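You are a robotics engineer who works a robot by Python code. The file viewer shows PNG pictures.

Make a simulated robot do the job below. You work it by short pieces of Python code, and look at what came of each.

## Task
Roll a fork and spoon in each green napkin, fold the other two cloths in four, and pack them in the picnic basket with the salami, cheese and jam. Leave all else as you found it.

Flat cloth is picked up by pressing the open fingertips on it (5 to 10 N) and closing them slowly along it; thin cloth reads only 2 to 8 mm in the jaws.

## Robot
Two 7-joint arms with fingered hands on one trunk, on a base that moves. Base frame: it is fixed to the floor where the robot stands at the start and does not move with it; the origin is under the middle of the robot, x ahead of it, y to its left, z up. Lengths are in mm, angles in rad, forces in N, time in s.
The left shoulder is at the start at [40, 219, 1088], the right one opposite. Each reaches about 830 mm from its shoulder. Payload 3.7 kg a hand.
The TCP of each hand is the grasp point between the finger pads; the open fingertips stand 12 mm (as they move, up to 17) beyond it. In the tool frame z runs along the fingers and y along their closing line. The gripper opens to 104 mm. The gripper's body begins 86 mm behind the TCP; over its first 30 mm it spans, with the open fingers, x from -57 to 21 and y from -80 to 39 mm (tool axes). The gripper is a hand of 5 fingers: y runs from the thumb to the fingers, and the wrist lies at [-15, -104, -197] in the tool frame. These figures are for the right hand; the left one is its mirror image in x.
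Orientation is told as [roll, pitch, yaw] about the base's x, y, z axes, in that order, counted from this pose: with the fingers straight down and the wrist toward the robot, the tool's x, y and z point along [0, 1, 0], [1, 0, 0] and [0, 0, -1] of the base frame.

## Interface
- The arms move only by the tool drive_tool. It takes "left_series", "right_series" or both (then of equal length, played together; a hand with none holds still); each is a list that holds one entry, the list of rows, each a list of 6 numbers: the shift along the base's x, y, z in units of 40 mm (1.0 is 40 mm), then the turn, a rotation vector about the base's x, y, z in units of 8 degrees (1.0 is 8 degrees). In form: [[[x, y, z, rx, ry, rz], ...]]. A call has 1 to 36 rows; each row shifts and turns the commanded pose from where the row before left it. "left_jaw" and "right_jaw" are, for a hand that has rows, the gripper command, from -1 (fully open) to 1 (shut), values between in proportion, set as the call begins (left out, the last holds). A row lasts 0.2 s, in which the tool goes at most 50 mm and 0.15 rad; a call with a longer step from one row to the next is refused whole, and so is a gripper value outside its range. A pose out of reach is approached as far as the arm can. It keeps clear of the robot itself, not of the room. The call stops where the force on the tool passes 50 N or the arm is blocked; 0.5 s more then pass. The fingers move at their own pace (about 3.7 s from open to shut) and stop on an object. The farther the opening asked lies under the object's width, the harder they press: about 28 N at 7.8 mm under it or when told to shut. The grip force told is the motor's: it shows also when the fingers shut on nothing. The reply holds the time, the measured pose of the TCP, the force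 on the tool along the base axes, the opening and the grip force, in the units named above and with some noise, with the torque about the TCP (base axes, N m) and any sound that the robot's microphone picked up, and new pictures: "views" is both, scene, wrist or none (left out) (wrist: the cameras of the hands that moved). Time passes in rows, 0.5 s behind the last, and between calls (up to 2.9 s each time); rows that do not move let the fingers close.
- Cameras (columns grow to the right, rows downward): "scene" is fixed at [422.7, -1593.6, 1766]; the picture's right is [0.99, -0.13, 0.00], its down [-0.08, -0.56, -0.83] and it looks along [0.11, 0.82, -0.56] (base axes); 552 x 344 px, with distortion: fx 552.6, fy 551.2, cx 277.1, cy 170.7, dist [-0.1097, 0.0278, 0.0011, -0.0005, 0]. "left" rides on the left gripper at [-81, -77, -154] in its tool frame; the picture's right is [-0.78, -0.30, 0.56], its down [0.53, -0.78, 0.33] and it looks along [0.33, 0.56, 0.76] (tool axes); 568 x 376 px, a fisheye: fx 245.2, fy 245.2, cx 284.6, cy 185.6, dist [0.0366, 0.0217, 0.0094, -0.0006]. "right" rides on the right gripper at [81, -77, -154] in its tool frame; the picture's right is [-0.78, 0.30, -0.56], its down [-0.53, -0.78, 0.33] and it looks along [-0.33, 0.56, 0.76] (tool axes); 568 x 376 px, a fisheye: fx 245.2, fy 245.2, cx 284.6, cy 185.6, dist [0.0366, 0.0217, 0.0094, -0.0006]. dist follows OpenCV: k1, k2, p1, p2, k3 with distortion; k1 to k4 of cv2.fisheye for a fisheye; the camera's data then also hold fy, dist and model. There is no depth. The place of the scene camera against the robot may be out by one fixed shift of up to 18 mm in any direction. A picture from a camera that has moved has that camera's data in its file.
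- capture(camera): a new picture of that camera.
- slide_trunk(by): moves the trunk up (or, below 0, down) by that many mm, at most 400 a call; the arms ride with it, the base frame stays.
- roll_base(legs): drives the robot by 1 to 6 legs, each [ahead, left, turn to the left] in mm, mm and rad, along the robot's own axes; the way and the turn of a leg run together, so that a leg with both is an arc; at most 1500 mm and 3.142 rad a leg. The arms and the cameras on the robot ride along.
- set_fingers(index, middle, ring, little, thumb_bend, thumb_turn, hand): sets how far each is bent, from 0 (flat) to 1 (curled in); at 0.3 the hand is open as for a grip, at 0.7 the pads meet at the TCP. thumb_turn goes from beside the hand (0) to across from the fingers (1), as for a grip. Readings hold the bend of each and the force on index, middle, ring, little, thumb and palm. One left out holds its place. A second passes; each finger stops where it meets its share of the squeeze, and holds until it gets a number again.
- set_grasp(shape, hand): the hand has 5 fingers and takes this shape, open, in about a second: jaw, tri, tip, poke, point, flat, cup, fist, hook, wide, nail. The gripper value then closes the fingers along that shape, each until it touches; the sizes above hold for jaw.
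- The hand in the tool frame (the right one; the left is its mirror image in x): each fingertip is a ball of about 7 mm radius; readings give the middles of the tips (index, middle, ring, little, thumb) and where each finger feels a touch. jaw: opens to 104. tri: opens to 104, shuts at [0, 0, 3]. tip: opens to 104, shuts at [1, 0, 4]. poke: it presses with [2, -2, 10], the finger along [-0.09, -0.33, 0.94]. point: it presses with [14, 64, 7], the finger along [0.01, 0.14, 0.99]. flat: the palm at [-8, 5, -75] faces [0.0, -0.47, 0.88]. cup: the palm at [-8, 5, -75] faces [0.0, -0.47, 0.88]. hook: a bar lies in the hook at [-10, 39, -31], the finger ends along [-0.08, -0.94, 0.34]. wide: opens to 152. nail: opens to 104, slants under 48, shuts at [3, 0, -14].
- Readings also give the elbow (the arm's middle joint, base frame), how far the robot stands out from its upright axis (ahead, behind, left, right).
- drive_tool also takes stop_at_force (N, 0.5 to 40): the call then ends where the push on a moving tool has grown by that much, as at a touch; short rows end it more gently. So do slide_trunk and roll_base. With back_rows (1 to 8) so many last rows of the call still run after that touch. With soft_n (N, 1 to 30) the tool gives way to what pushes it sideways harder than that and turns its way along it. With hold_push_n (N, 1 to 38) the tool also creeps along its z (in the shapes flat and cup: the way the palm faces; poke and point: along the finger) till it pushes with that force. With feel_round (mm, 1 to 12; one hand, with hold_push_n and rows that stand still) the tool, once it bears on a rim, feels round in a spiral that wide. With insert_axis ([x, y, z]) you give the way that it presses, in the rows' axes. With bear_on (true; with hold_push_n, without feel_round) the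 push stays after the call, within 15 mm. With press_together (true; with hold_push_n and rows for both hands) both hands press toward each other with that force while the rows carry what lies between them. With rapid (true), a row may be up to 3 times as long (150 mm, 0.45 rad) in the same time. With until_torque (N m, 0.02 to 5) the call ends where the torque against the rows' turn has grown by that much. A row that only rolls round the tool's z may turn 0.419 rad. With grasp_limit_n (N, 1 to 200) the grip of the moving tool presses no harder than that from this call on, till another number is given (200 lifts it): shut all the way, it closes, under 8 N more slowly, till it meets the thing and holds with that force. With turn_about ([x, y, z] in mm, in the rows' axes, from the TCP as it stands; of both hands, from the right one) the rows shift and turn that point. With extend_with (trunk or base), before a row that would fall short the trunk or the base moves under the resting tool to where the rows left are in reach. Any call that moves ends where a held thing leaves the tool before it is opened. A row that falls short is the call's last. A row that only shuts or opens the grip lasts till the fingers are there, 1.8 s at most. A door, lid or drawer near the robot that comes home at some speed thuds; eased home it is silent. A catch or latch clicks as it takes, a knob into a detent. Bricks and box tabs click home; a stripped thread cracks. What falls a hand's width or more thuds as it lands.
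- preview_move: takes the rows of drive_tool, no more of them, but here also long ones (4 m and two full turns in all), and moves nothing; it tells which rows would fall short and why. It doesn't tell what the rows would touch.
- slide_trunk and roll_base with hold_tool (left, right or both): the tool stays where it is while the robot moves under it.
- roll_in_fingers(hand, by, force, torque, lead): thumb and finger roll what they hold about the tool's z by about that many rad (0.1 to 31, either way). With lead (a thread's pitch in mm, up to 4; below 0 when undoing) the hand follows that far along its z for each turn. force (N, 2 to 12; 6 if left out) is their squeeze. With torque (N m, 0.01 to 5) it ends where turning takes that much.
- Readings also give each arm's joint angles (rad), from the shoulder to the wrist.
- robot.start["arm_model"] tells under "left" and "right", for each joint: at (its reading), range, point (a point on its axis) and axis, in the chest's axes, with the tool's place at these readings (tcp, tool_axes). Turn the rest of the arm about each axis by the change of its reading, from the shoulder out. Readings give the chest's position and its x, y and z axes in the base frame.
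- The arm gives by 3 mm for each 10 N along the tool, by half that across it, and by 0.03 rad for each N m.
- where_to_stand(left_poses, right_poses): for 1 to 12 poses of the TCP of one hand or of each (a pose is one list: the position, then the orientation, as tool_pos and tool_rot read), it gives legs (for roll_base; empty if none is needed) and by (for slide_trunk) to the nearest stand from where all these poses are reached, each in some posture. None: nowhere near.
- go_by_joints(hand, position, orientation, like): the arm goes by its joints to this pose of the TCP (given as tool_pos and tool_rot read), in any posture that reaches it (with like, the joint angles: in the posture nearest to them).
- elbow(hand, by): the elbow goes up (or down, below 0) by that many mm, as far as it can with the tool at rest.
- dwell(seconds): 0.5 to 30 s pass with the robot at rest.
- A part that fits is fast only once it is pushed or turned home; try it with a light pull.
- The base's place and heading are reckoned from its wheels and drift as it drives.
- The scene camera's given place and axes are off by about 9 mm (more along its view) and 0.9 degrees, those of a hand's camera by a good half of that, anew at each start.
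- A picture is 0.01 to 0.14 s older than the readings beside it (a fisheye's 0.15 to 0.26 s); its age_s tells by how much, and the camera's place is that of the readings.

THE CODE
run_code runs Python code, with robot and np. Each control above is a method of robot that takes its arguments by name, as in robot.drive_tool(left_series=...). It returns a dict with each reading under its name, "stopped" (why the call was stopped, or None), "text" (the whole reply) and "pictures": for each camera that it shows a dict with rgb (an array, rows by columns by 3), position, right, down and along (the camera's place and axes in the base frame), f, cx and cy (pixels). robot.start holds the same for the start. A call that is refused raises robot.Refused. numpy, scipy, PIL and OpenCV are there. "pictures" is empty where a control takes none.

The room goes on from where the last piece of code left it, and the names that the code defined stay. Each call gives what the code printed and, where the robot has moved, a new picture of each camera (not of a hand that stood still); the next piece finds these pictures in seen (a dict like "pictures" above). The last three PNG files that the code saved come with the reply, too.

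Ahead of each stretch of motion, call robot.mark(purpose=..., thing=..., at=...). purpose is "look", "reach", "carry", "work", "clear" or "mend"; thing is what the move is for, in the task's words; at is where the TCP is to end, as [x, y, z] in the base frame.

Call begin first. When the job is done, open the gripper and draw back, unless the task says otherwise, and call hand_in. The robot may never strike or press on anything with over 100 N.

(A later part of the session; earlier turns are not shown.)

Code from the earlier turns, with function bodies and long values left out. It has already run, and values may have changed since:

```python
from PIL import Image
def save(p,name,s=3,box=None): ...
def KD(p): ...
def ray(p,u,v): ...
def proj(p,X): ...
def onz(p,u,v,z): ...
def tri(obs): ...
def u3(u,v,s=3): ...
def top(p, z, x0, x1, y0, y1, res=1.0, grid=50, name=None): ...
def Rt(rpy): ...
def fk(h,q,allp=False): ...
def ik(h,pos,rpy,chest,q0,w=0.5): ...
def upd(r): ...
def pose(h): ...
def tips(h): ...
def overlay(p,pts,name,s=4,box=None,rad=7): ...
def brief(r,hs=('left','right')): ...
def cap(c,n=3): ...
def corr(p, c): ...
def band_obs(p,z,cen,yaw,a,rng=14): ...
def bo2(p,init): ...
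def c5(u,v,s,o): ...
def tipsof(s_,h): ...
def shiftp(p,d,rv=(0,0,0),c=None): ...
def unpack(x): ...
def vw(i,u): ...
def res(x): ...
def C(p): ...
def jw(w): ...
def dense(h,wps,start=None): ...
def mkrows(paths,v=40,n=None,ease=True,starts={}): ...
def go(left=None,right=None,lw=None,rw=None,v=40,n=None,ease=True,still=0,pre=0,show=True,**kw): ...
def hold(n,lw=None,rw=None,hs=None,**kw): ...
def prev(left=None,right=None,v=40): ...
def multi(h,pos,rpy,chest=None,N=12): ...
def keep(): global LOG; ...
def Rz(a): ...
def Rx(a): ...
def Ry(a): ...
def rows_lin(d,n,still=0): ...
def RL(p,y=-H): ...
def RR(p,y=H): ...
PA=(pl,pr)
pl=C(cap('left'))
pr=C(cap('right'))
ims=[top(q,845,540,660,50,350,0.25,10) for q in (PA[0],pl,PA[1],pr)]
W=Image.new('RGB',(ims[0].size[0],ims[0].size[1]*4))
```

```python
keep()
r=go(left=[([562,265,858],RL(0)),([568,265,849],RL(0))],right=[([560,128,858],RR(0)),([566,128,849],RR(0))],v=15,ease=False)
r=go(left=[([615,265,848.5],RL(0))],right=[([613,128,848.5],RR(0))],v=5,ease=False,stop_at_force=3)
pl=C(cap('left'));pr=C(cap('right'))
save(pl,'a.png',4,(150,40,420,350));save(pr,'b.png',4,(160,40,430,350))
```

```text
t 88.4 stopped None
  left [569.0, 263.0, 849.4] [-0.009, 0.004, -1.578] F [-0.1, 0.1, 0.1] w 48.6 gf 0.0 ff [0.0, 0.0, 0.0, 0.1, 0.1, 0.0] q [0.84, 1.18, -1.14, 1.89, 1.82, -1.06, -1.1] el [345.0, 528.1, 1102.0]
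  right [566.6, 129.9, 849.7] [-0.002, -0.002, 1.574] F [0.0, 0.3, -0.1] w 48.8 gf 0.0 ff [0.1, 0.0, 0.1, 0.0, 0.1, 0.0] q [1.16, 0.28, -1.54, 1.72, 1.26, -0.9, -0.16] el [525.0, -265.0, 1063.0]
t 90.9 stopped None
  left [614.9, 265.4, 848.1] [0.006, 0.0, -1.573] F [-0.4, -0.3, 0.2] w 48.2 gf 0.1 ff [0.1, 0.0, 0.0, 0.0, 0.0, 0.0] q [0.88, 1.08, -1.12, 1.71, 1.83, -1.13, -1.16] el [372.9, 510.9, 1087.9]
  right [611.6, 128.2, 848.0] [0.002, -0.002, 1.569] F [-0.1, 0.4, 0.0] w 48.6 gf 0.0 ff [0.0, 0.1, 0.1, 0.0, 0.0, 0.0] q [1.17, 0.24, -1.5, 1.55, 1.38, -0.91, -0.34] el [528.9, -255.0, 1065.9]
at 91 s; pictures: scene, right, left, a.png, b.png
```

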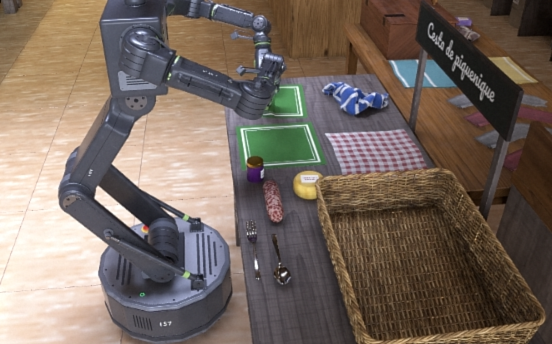

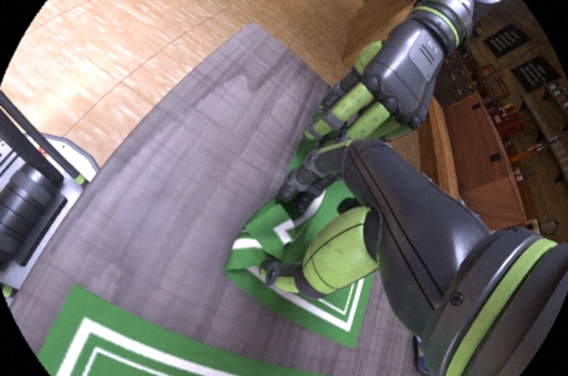

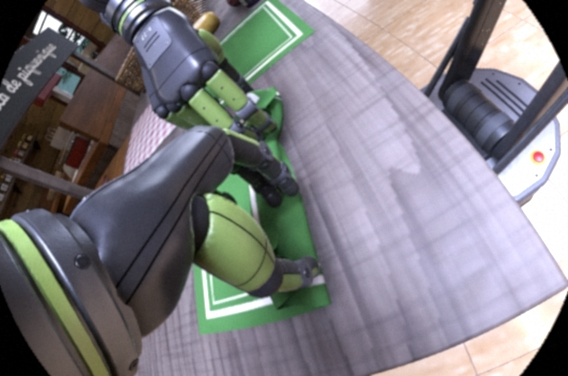

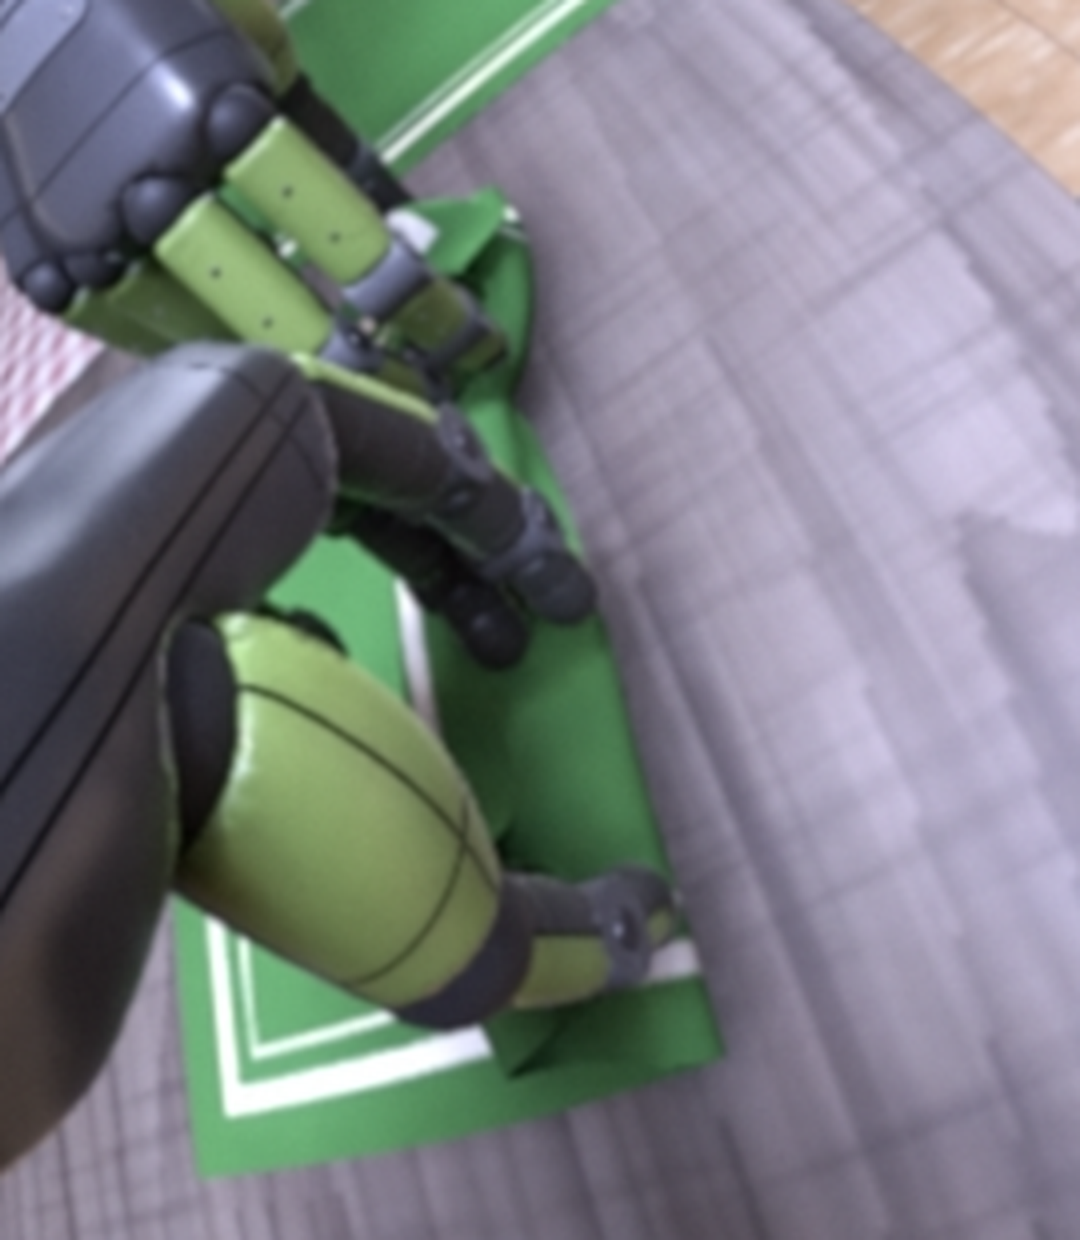

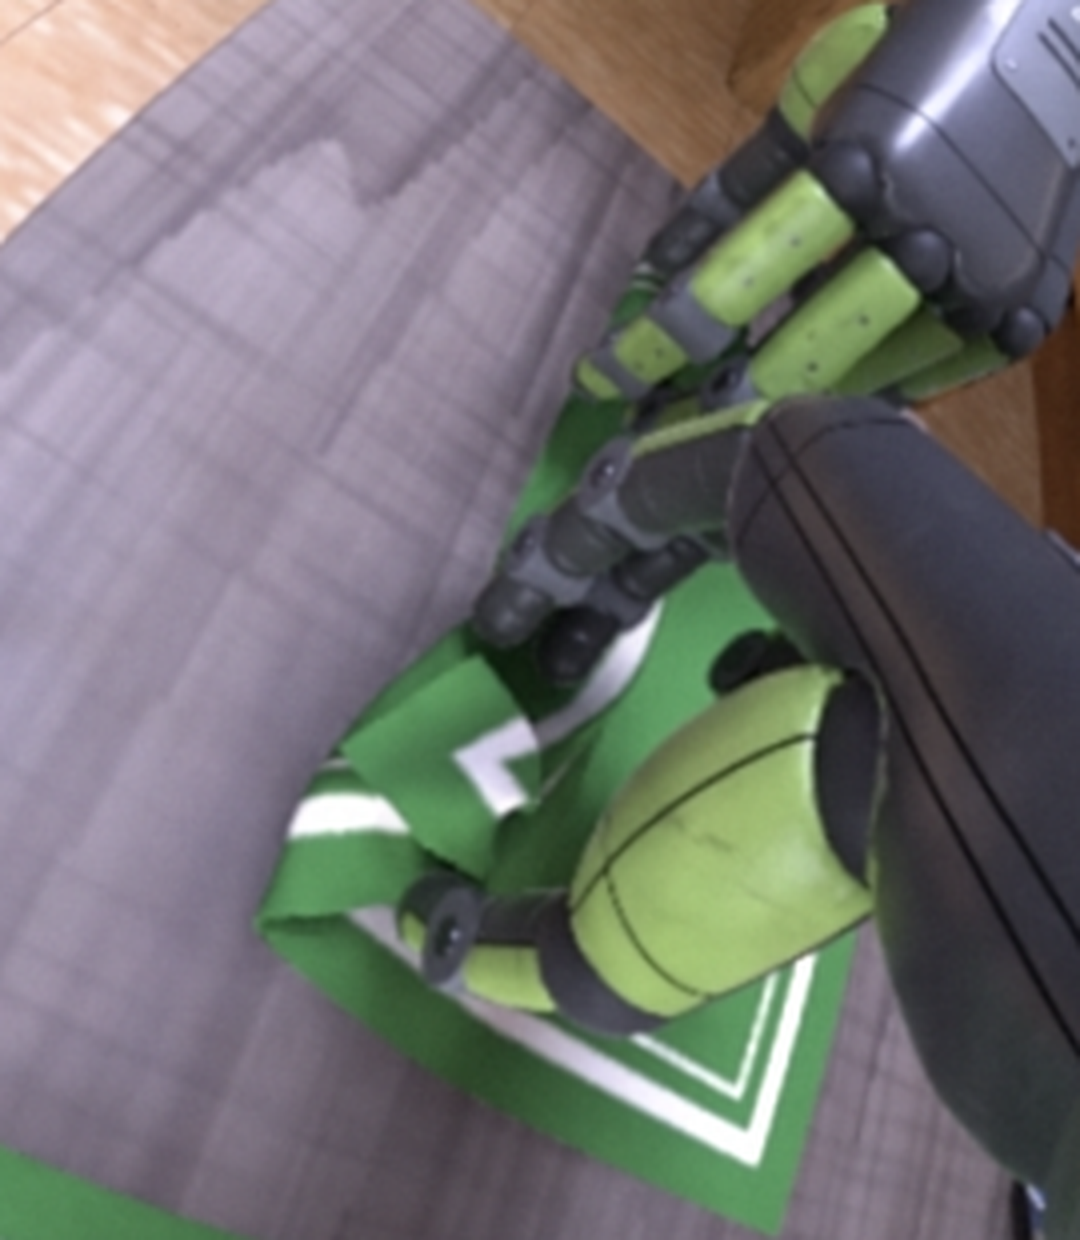

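```python
keep()
def two(z,x0,x1,y0,y1,res=.33,name='a.png',vert=True,g=20):
    ims=[top(q,z,x0,x1,y0,y1,res,g) for q in (pl,pr)];w,h=ims[0].size
    W=Image.new('RGB',(w,h*2) if vert else (w*2,h))
    for i,m in enumerate(ims): W.paste(m,(0,i*h) if vert else (i*w,0))
    W.save(name)
two(830,540,800,40,360,.3)
```

```text
at 91 s; pictures: a.png
```

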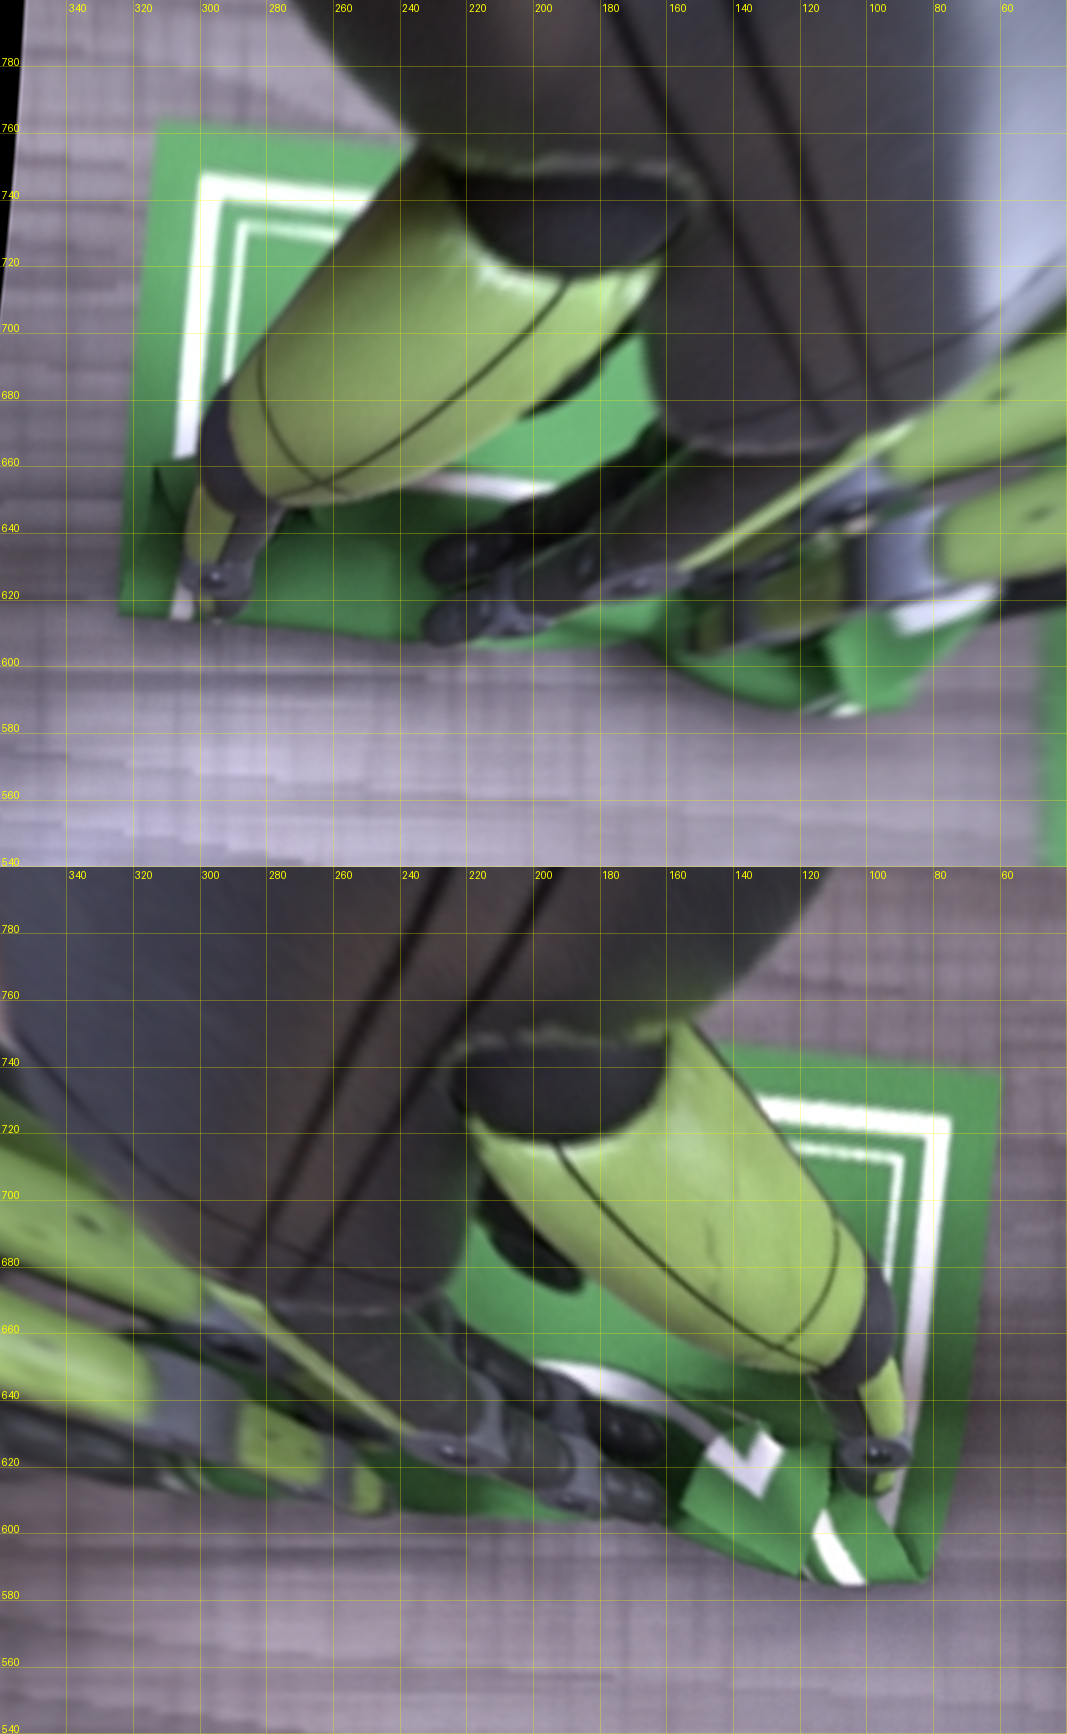

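```python
robot.mark(purpose='reach',thing='green napkin',at=[750,285,833])
r=go(left=[([617,267,872],RL(0)),([670,280,900],RL(0)),([735,285,905],RL(0))],right=[([614,124,872],RR(0)),([665,105,900],RR(0)),([722,98,905],RR(0))],lw=32,rw=32,v=40,still=2)
pl=C(cap('left'));pr=C(cap('right'))
two(832,540,800,40,360,.3);save(cap('scene'),'c.png',8,(215,55,325,135));save(pr,'b.png',5,(130,60,330,270))
```

```text
t 92.7 stopped None
  left [734.9, 284.7, 905.2] [-0.002, 0.0, -1.573] F [-0.1, -0.2, 0.3] w 32.8 gf 0.1 ff [0.0, 0.0, 0.0, 0.0, 0.0, 0.0] q [1.15, 0.78, -1.08, 1.14, 1.84, -1.44, -1.32] el [460.0, 450.9, 1100.1]
  right [721.8, 97.9, 905.9] [0.002, 0.005, 1.571] F [0.1, 0.4, 0.1] w 31.0 gf 0.0 ff [0.0, 0.0, 0.0, 0.0, 0.0, 0.1] q [1.28, 0.17, -1.34, 1.14, 1.64, -1.1, -0.73] el [544.1, -231.0, 1101.0]
at 93 s; pictures: scene, right, left, a.png, c.png, b.png
```

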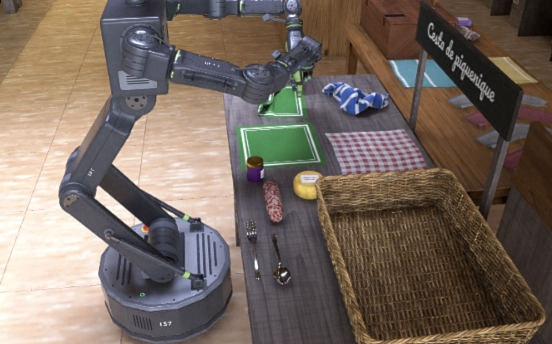

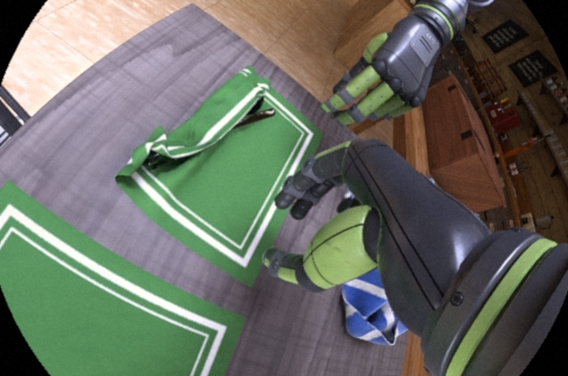

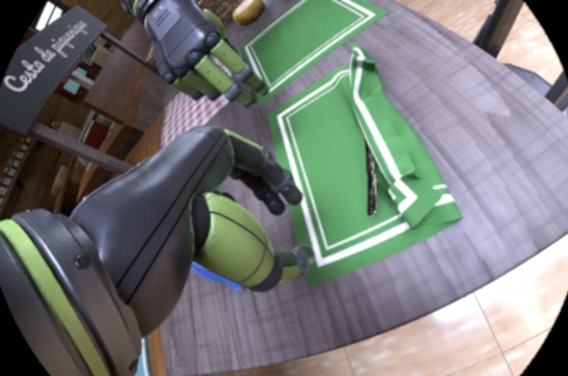

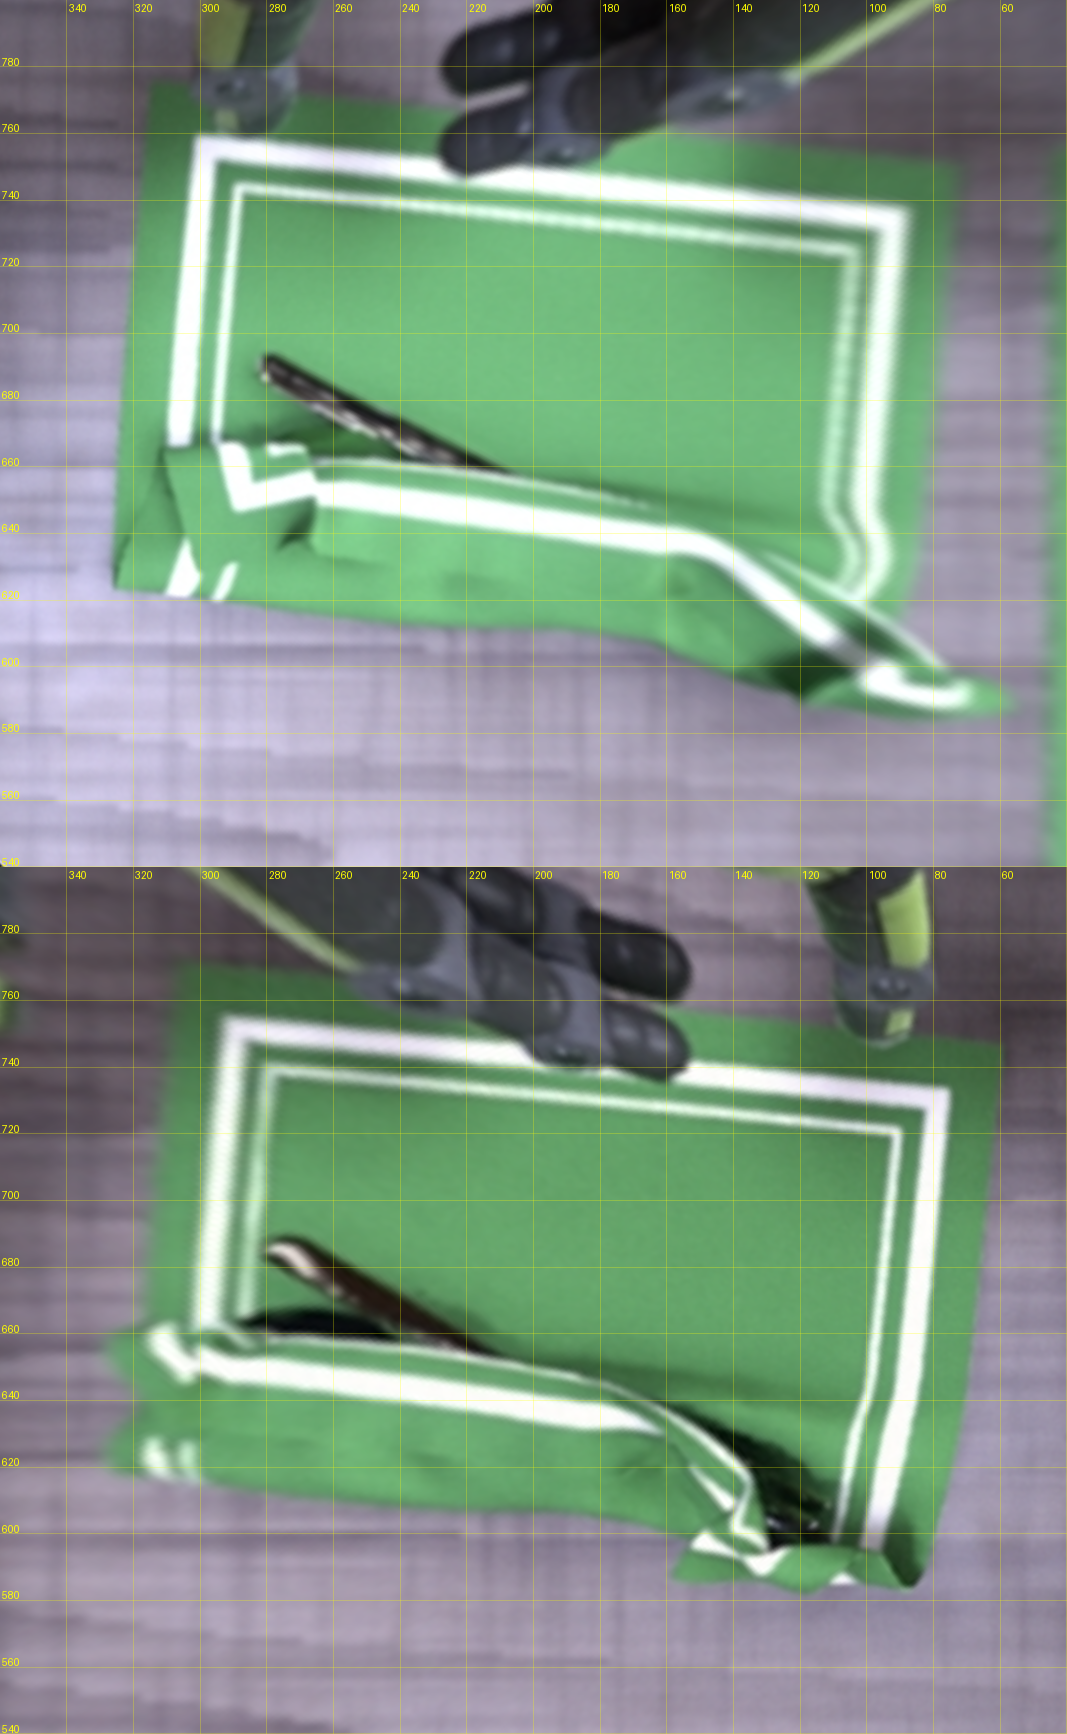

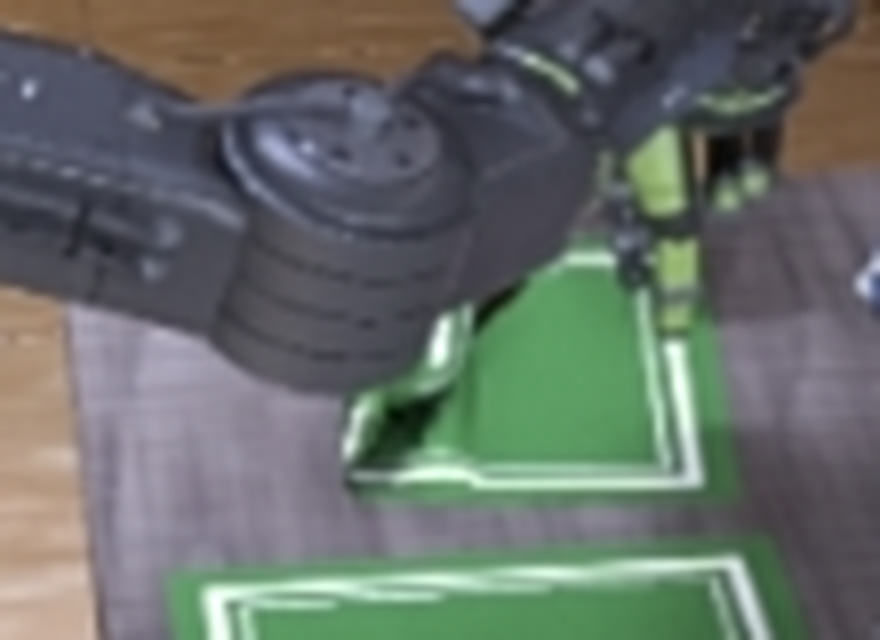

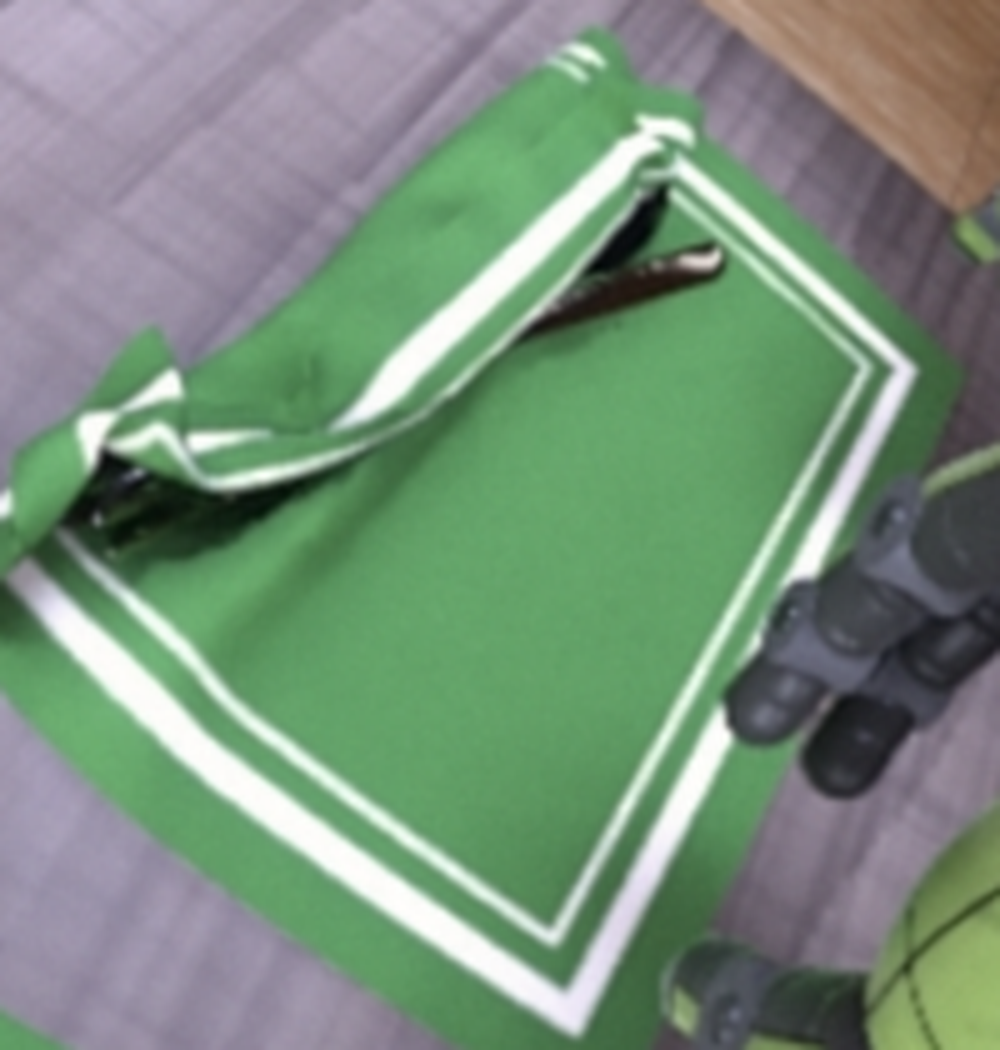

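```python
keep()
save(pl,'a.png',7,(320,30,480,250));save(pr,'b.png',9,(100,100,230,210));print(pl['position'],pr['position'])
```

```text
[ 664.608  358.298 1049.028] [ 641.547   22.573 1057.834]
at 93 s; pictures: a.png, b.png
```

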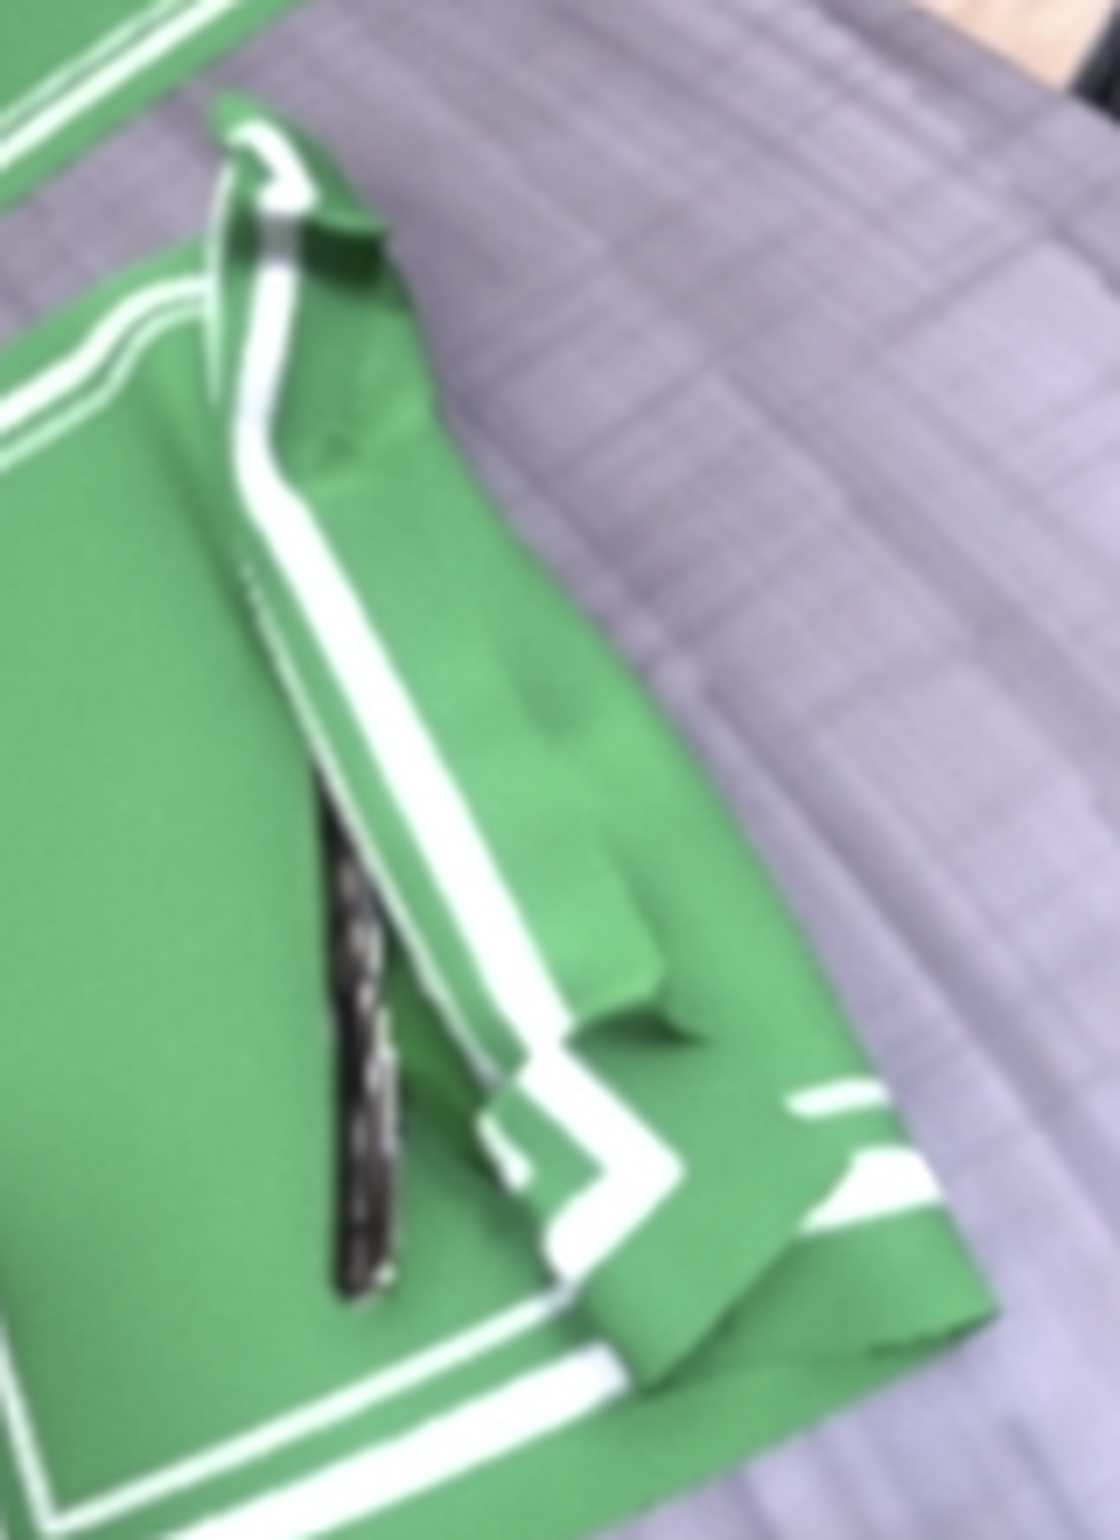

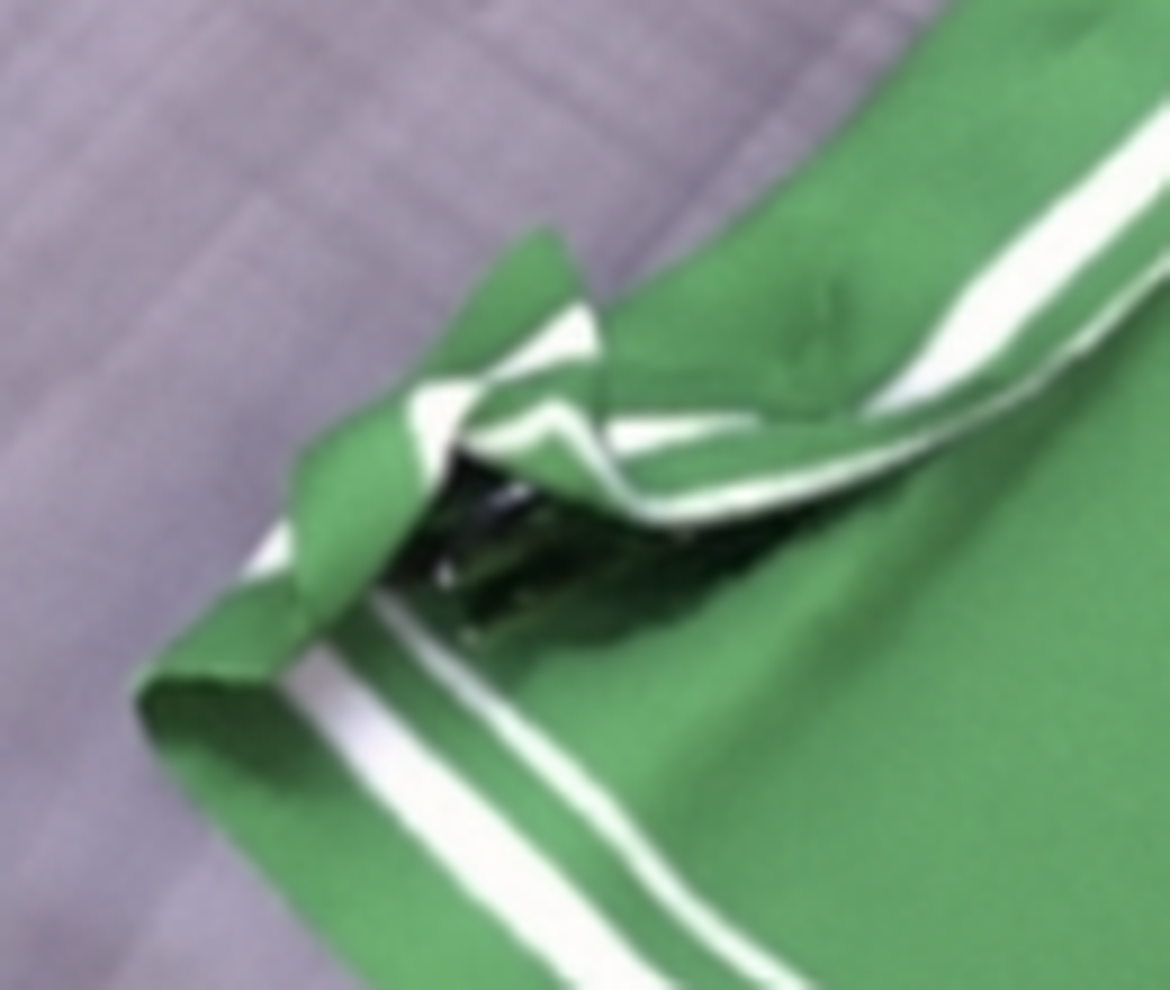

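```python
def T2(l,r_,ls,lo,rs,ro): return tri([(pl,*c5(*l,ls,lo)),(pr,*c5(*r_,rs,ro))])
print('R tip',T2((385,235),(545,228),7,(320,30),9,(100,100)))
print('R band corner',T2((312,195),(583,308),7,(320,30),9,(100,100)))
print('R band side',T2((235,130),(412,395),7,(320,30),9,(100,100)))
print('R side edge',T2((225,95),(300,460),7,(320,30),9,(100,100)))
def TT(a,b,z=832): return tri([(pl,*proj(pl,[*a,z])[0]),(pr,*proj(pr,[*b,z])[0])])
print('L band corner',TT((647,289),(646,304)),'L band end',TT((666,290),(661,312)),'flat',TT((758,301),(754,292)),TT((738,88),(733,75)),'forkend',TT((690,281),(686,280)))
print('L crease end',TT((623,326),(621,328)),'L hemfold end',TT((665,311),(655,328)))
```

```text
R tip (array([594.9, 144.3, 854.4]), [2.5, 2.5])
R band corner (array([602.8, 135.1, 861.8]), [0.3, 0.3])
R band side (array([600.1, 114.1, 866.4]), [4.2, 4.2])
R side edge (array([595.8, 102.8, 865.5]), [4.4, 4.4])
L band corner (array([646.8, 292.1, 841.4]), [1.0, 1.0]) L band end (array([662.9, 294.5, 845.6]), [3.1, 3.1]) flat (array([758.7, 299.7, 826.1]), [1.7, 1.7]) (array([739. ,  77.3, 822.6]), [2.1, 2.1]) forkend (array([688.1, 281. , 831.3]), [2.0, 2.0])
L crease end (array([622.1, 326.2, 833.1]), [1.1, 1.1]) L hemfold end (array([659.7, 313.5, 842.6]), [5.3, 5.3])
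at 93 s; pictures: none, as the robot has not moved
```

```python
robot.mark(purpose='mend',thing='green napkin',at=[640,289,848])
r=go(left=[([660,289,890],RL(0)),([640,289,868],RL(0)),([639,289,848],RL(0))],right=[([630,122,900],RR(0)),([597,124,884],RR(0)),([596,124,860],RR(0))],v=35,still=1)
r=hold(7,lw=0,rw=0,grasp_limit_n=20)
pl=C(cap('left'));pr=C(cap('right'))
save(pl,'a.png',4,(150,40,420,350));save(pr,'b.png',4,(160,40,430,350))
```

```text
t 94.7 stopped None
  left [638.6, 289.6, 848.5] [-0.002, 0.0, -1.573] F [0.0, -0.2, 0.5] w 32.8 gf 0.0 ff [0.0, 0.0, 0.1, 0.1, 0.0, 0.0] q [0.91, 1.04, -1.1, 1.56, 1.87, -1.21, -1.26] el [383.9, 505.0, 1086.9]
  right [596.0, 123.6, 859.5] [-0.002, 0.0, 1.571] F [0.1, 0.3, 0.3] w 31.0 gf 0.1 ff [0.1, 0.0, 0.1, 0.1, 0.0, 0.1] q [1.19, 0.28, -1.52, 1.64, 1.36, -0.92, -0.26] el [529.1, -265.0, 1073.0]
t 98.3 stopped None
  left [638.5, 289.7, 848.1] [-0.002, 0.0, -1.573] F [0.1, -0.1, 0.4] w 0.0 gf 19.9 ff [0.1, 0.0, 0.0, 0.1, 0.1, 0.1] q [0.91, 1.04, -1.1, 1.56, 1.87, -1.21, -1.26] el [383.9, 505.0, 1086.9]
  right [596.3, 123.7, 859.7] [0.0, 0.0, 1.569] F [0.1, 0.2, 0.5] w 0.0 gf 20.5 ff [0.0, 0.0, 0.0, 0.1, 0.1, 0.0] q [1.19, 0.28, -1.52, 1.64, 1.36, -0.92, -0.26] el [529.1, -265.0, 1073.0]
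at 100 s; pictures: scene, right, left, a.png, b.png
```

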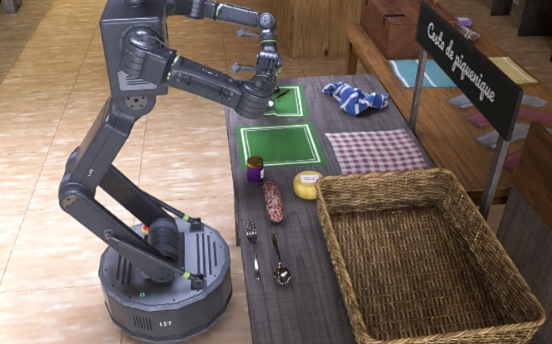

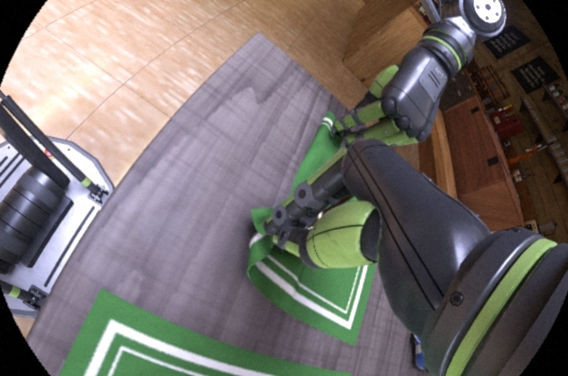

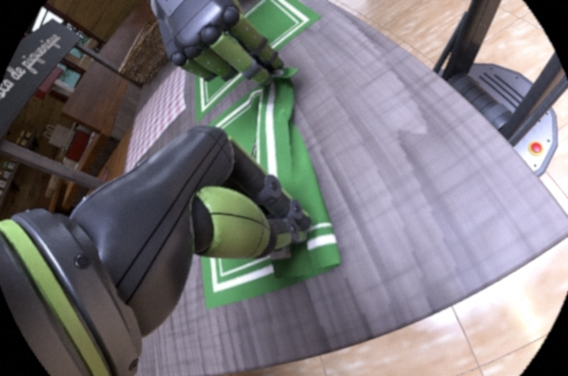

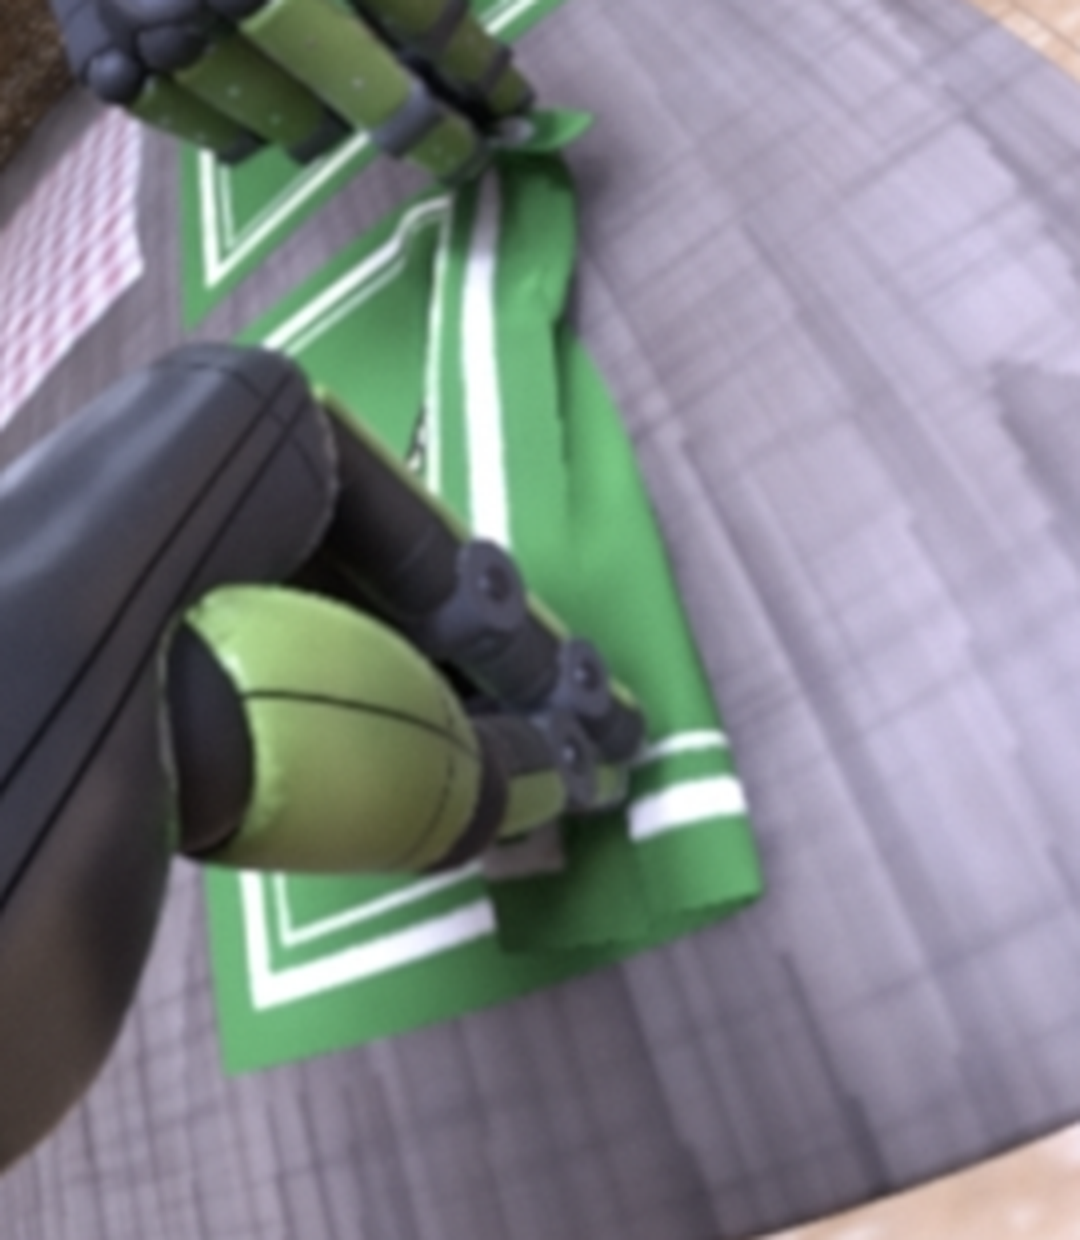

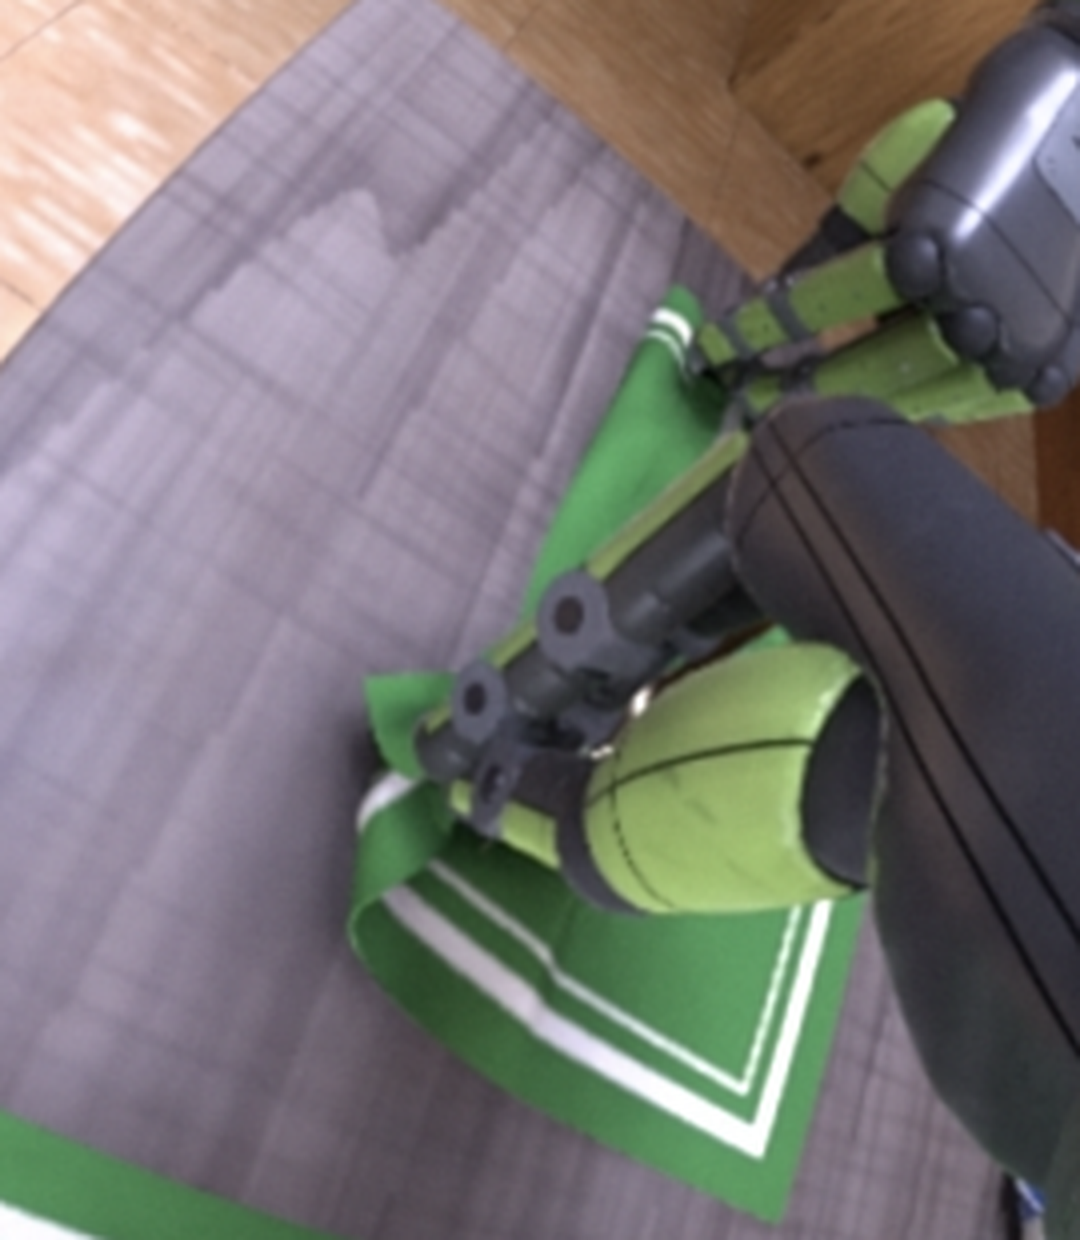

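```python
keep()
r=go(left=[([625,290,872],None),([570,294,882],None),([535,297,852],None)],right=[([585,124,880],None),([545,126,878],None),([514,128,850],None)],v=22,still=1)
pl=C(cap('left'));pr=C(cap('right'))
save(pl,'a.png',4,(150,40,420,350));save(pr,'b.png',4,(160,40,430,350))
```

```text
t 104.1 stopped None
  left [534.5, 296.9, 851.7] [0.0, 0.0, -1.569] F [0.1, -0.3, 0.4] w 0.0 gf 2.6 ff [0.0, 0.1, 0.1, 0.0, 0.0, 0.0] q [0.78, 1.35, -1.14, 1.96, 1.9, -1.0, -1.22] el [305.8, 546.0, 1131.0]
  right [514.3, 127.8, 849.8] [0.0, 0.004, 1.569] F [0.3, 0.3, 0.2] w 0.0 gf 20.1 ff [0.0, 0.0, 0.0, 0.0, 0.0, 0.0] q [1.14, 0.3, -1.59, 1.9, 1.1, -0.92, 0.05] el [520.9, -271.1, 1058.1]
at 104 s; pictures: scene, right, left, a.png, b.png
```

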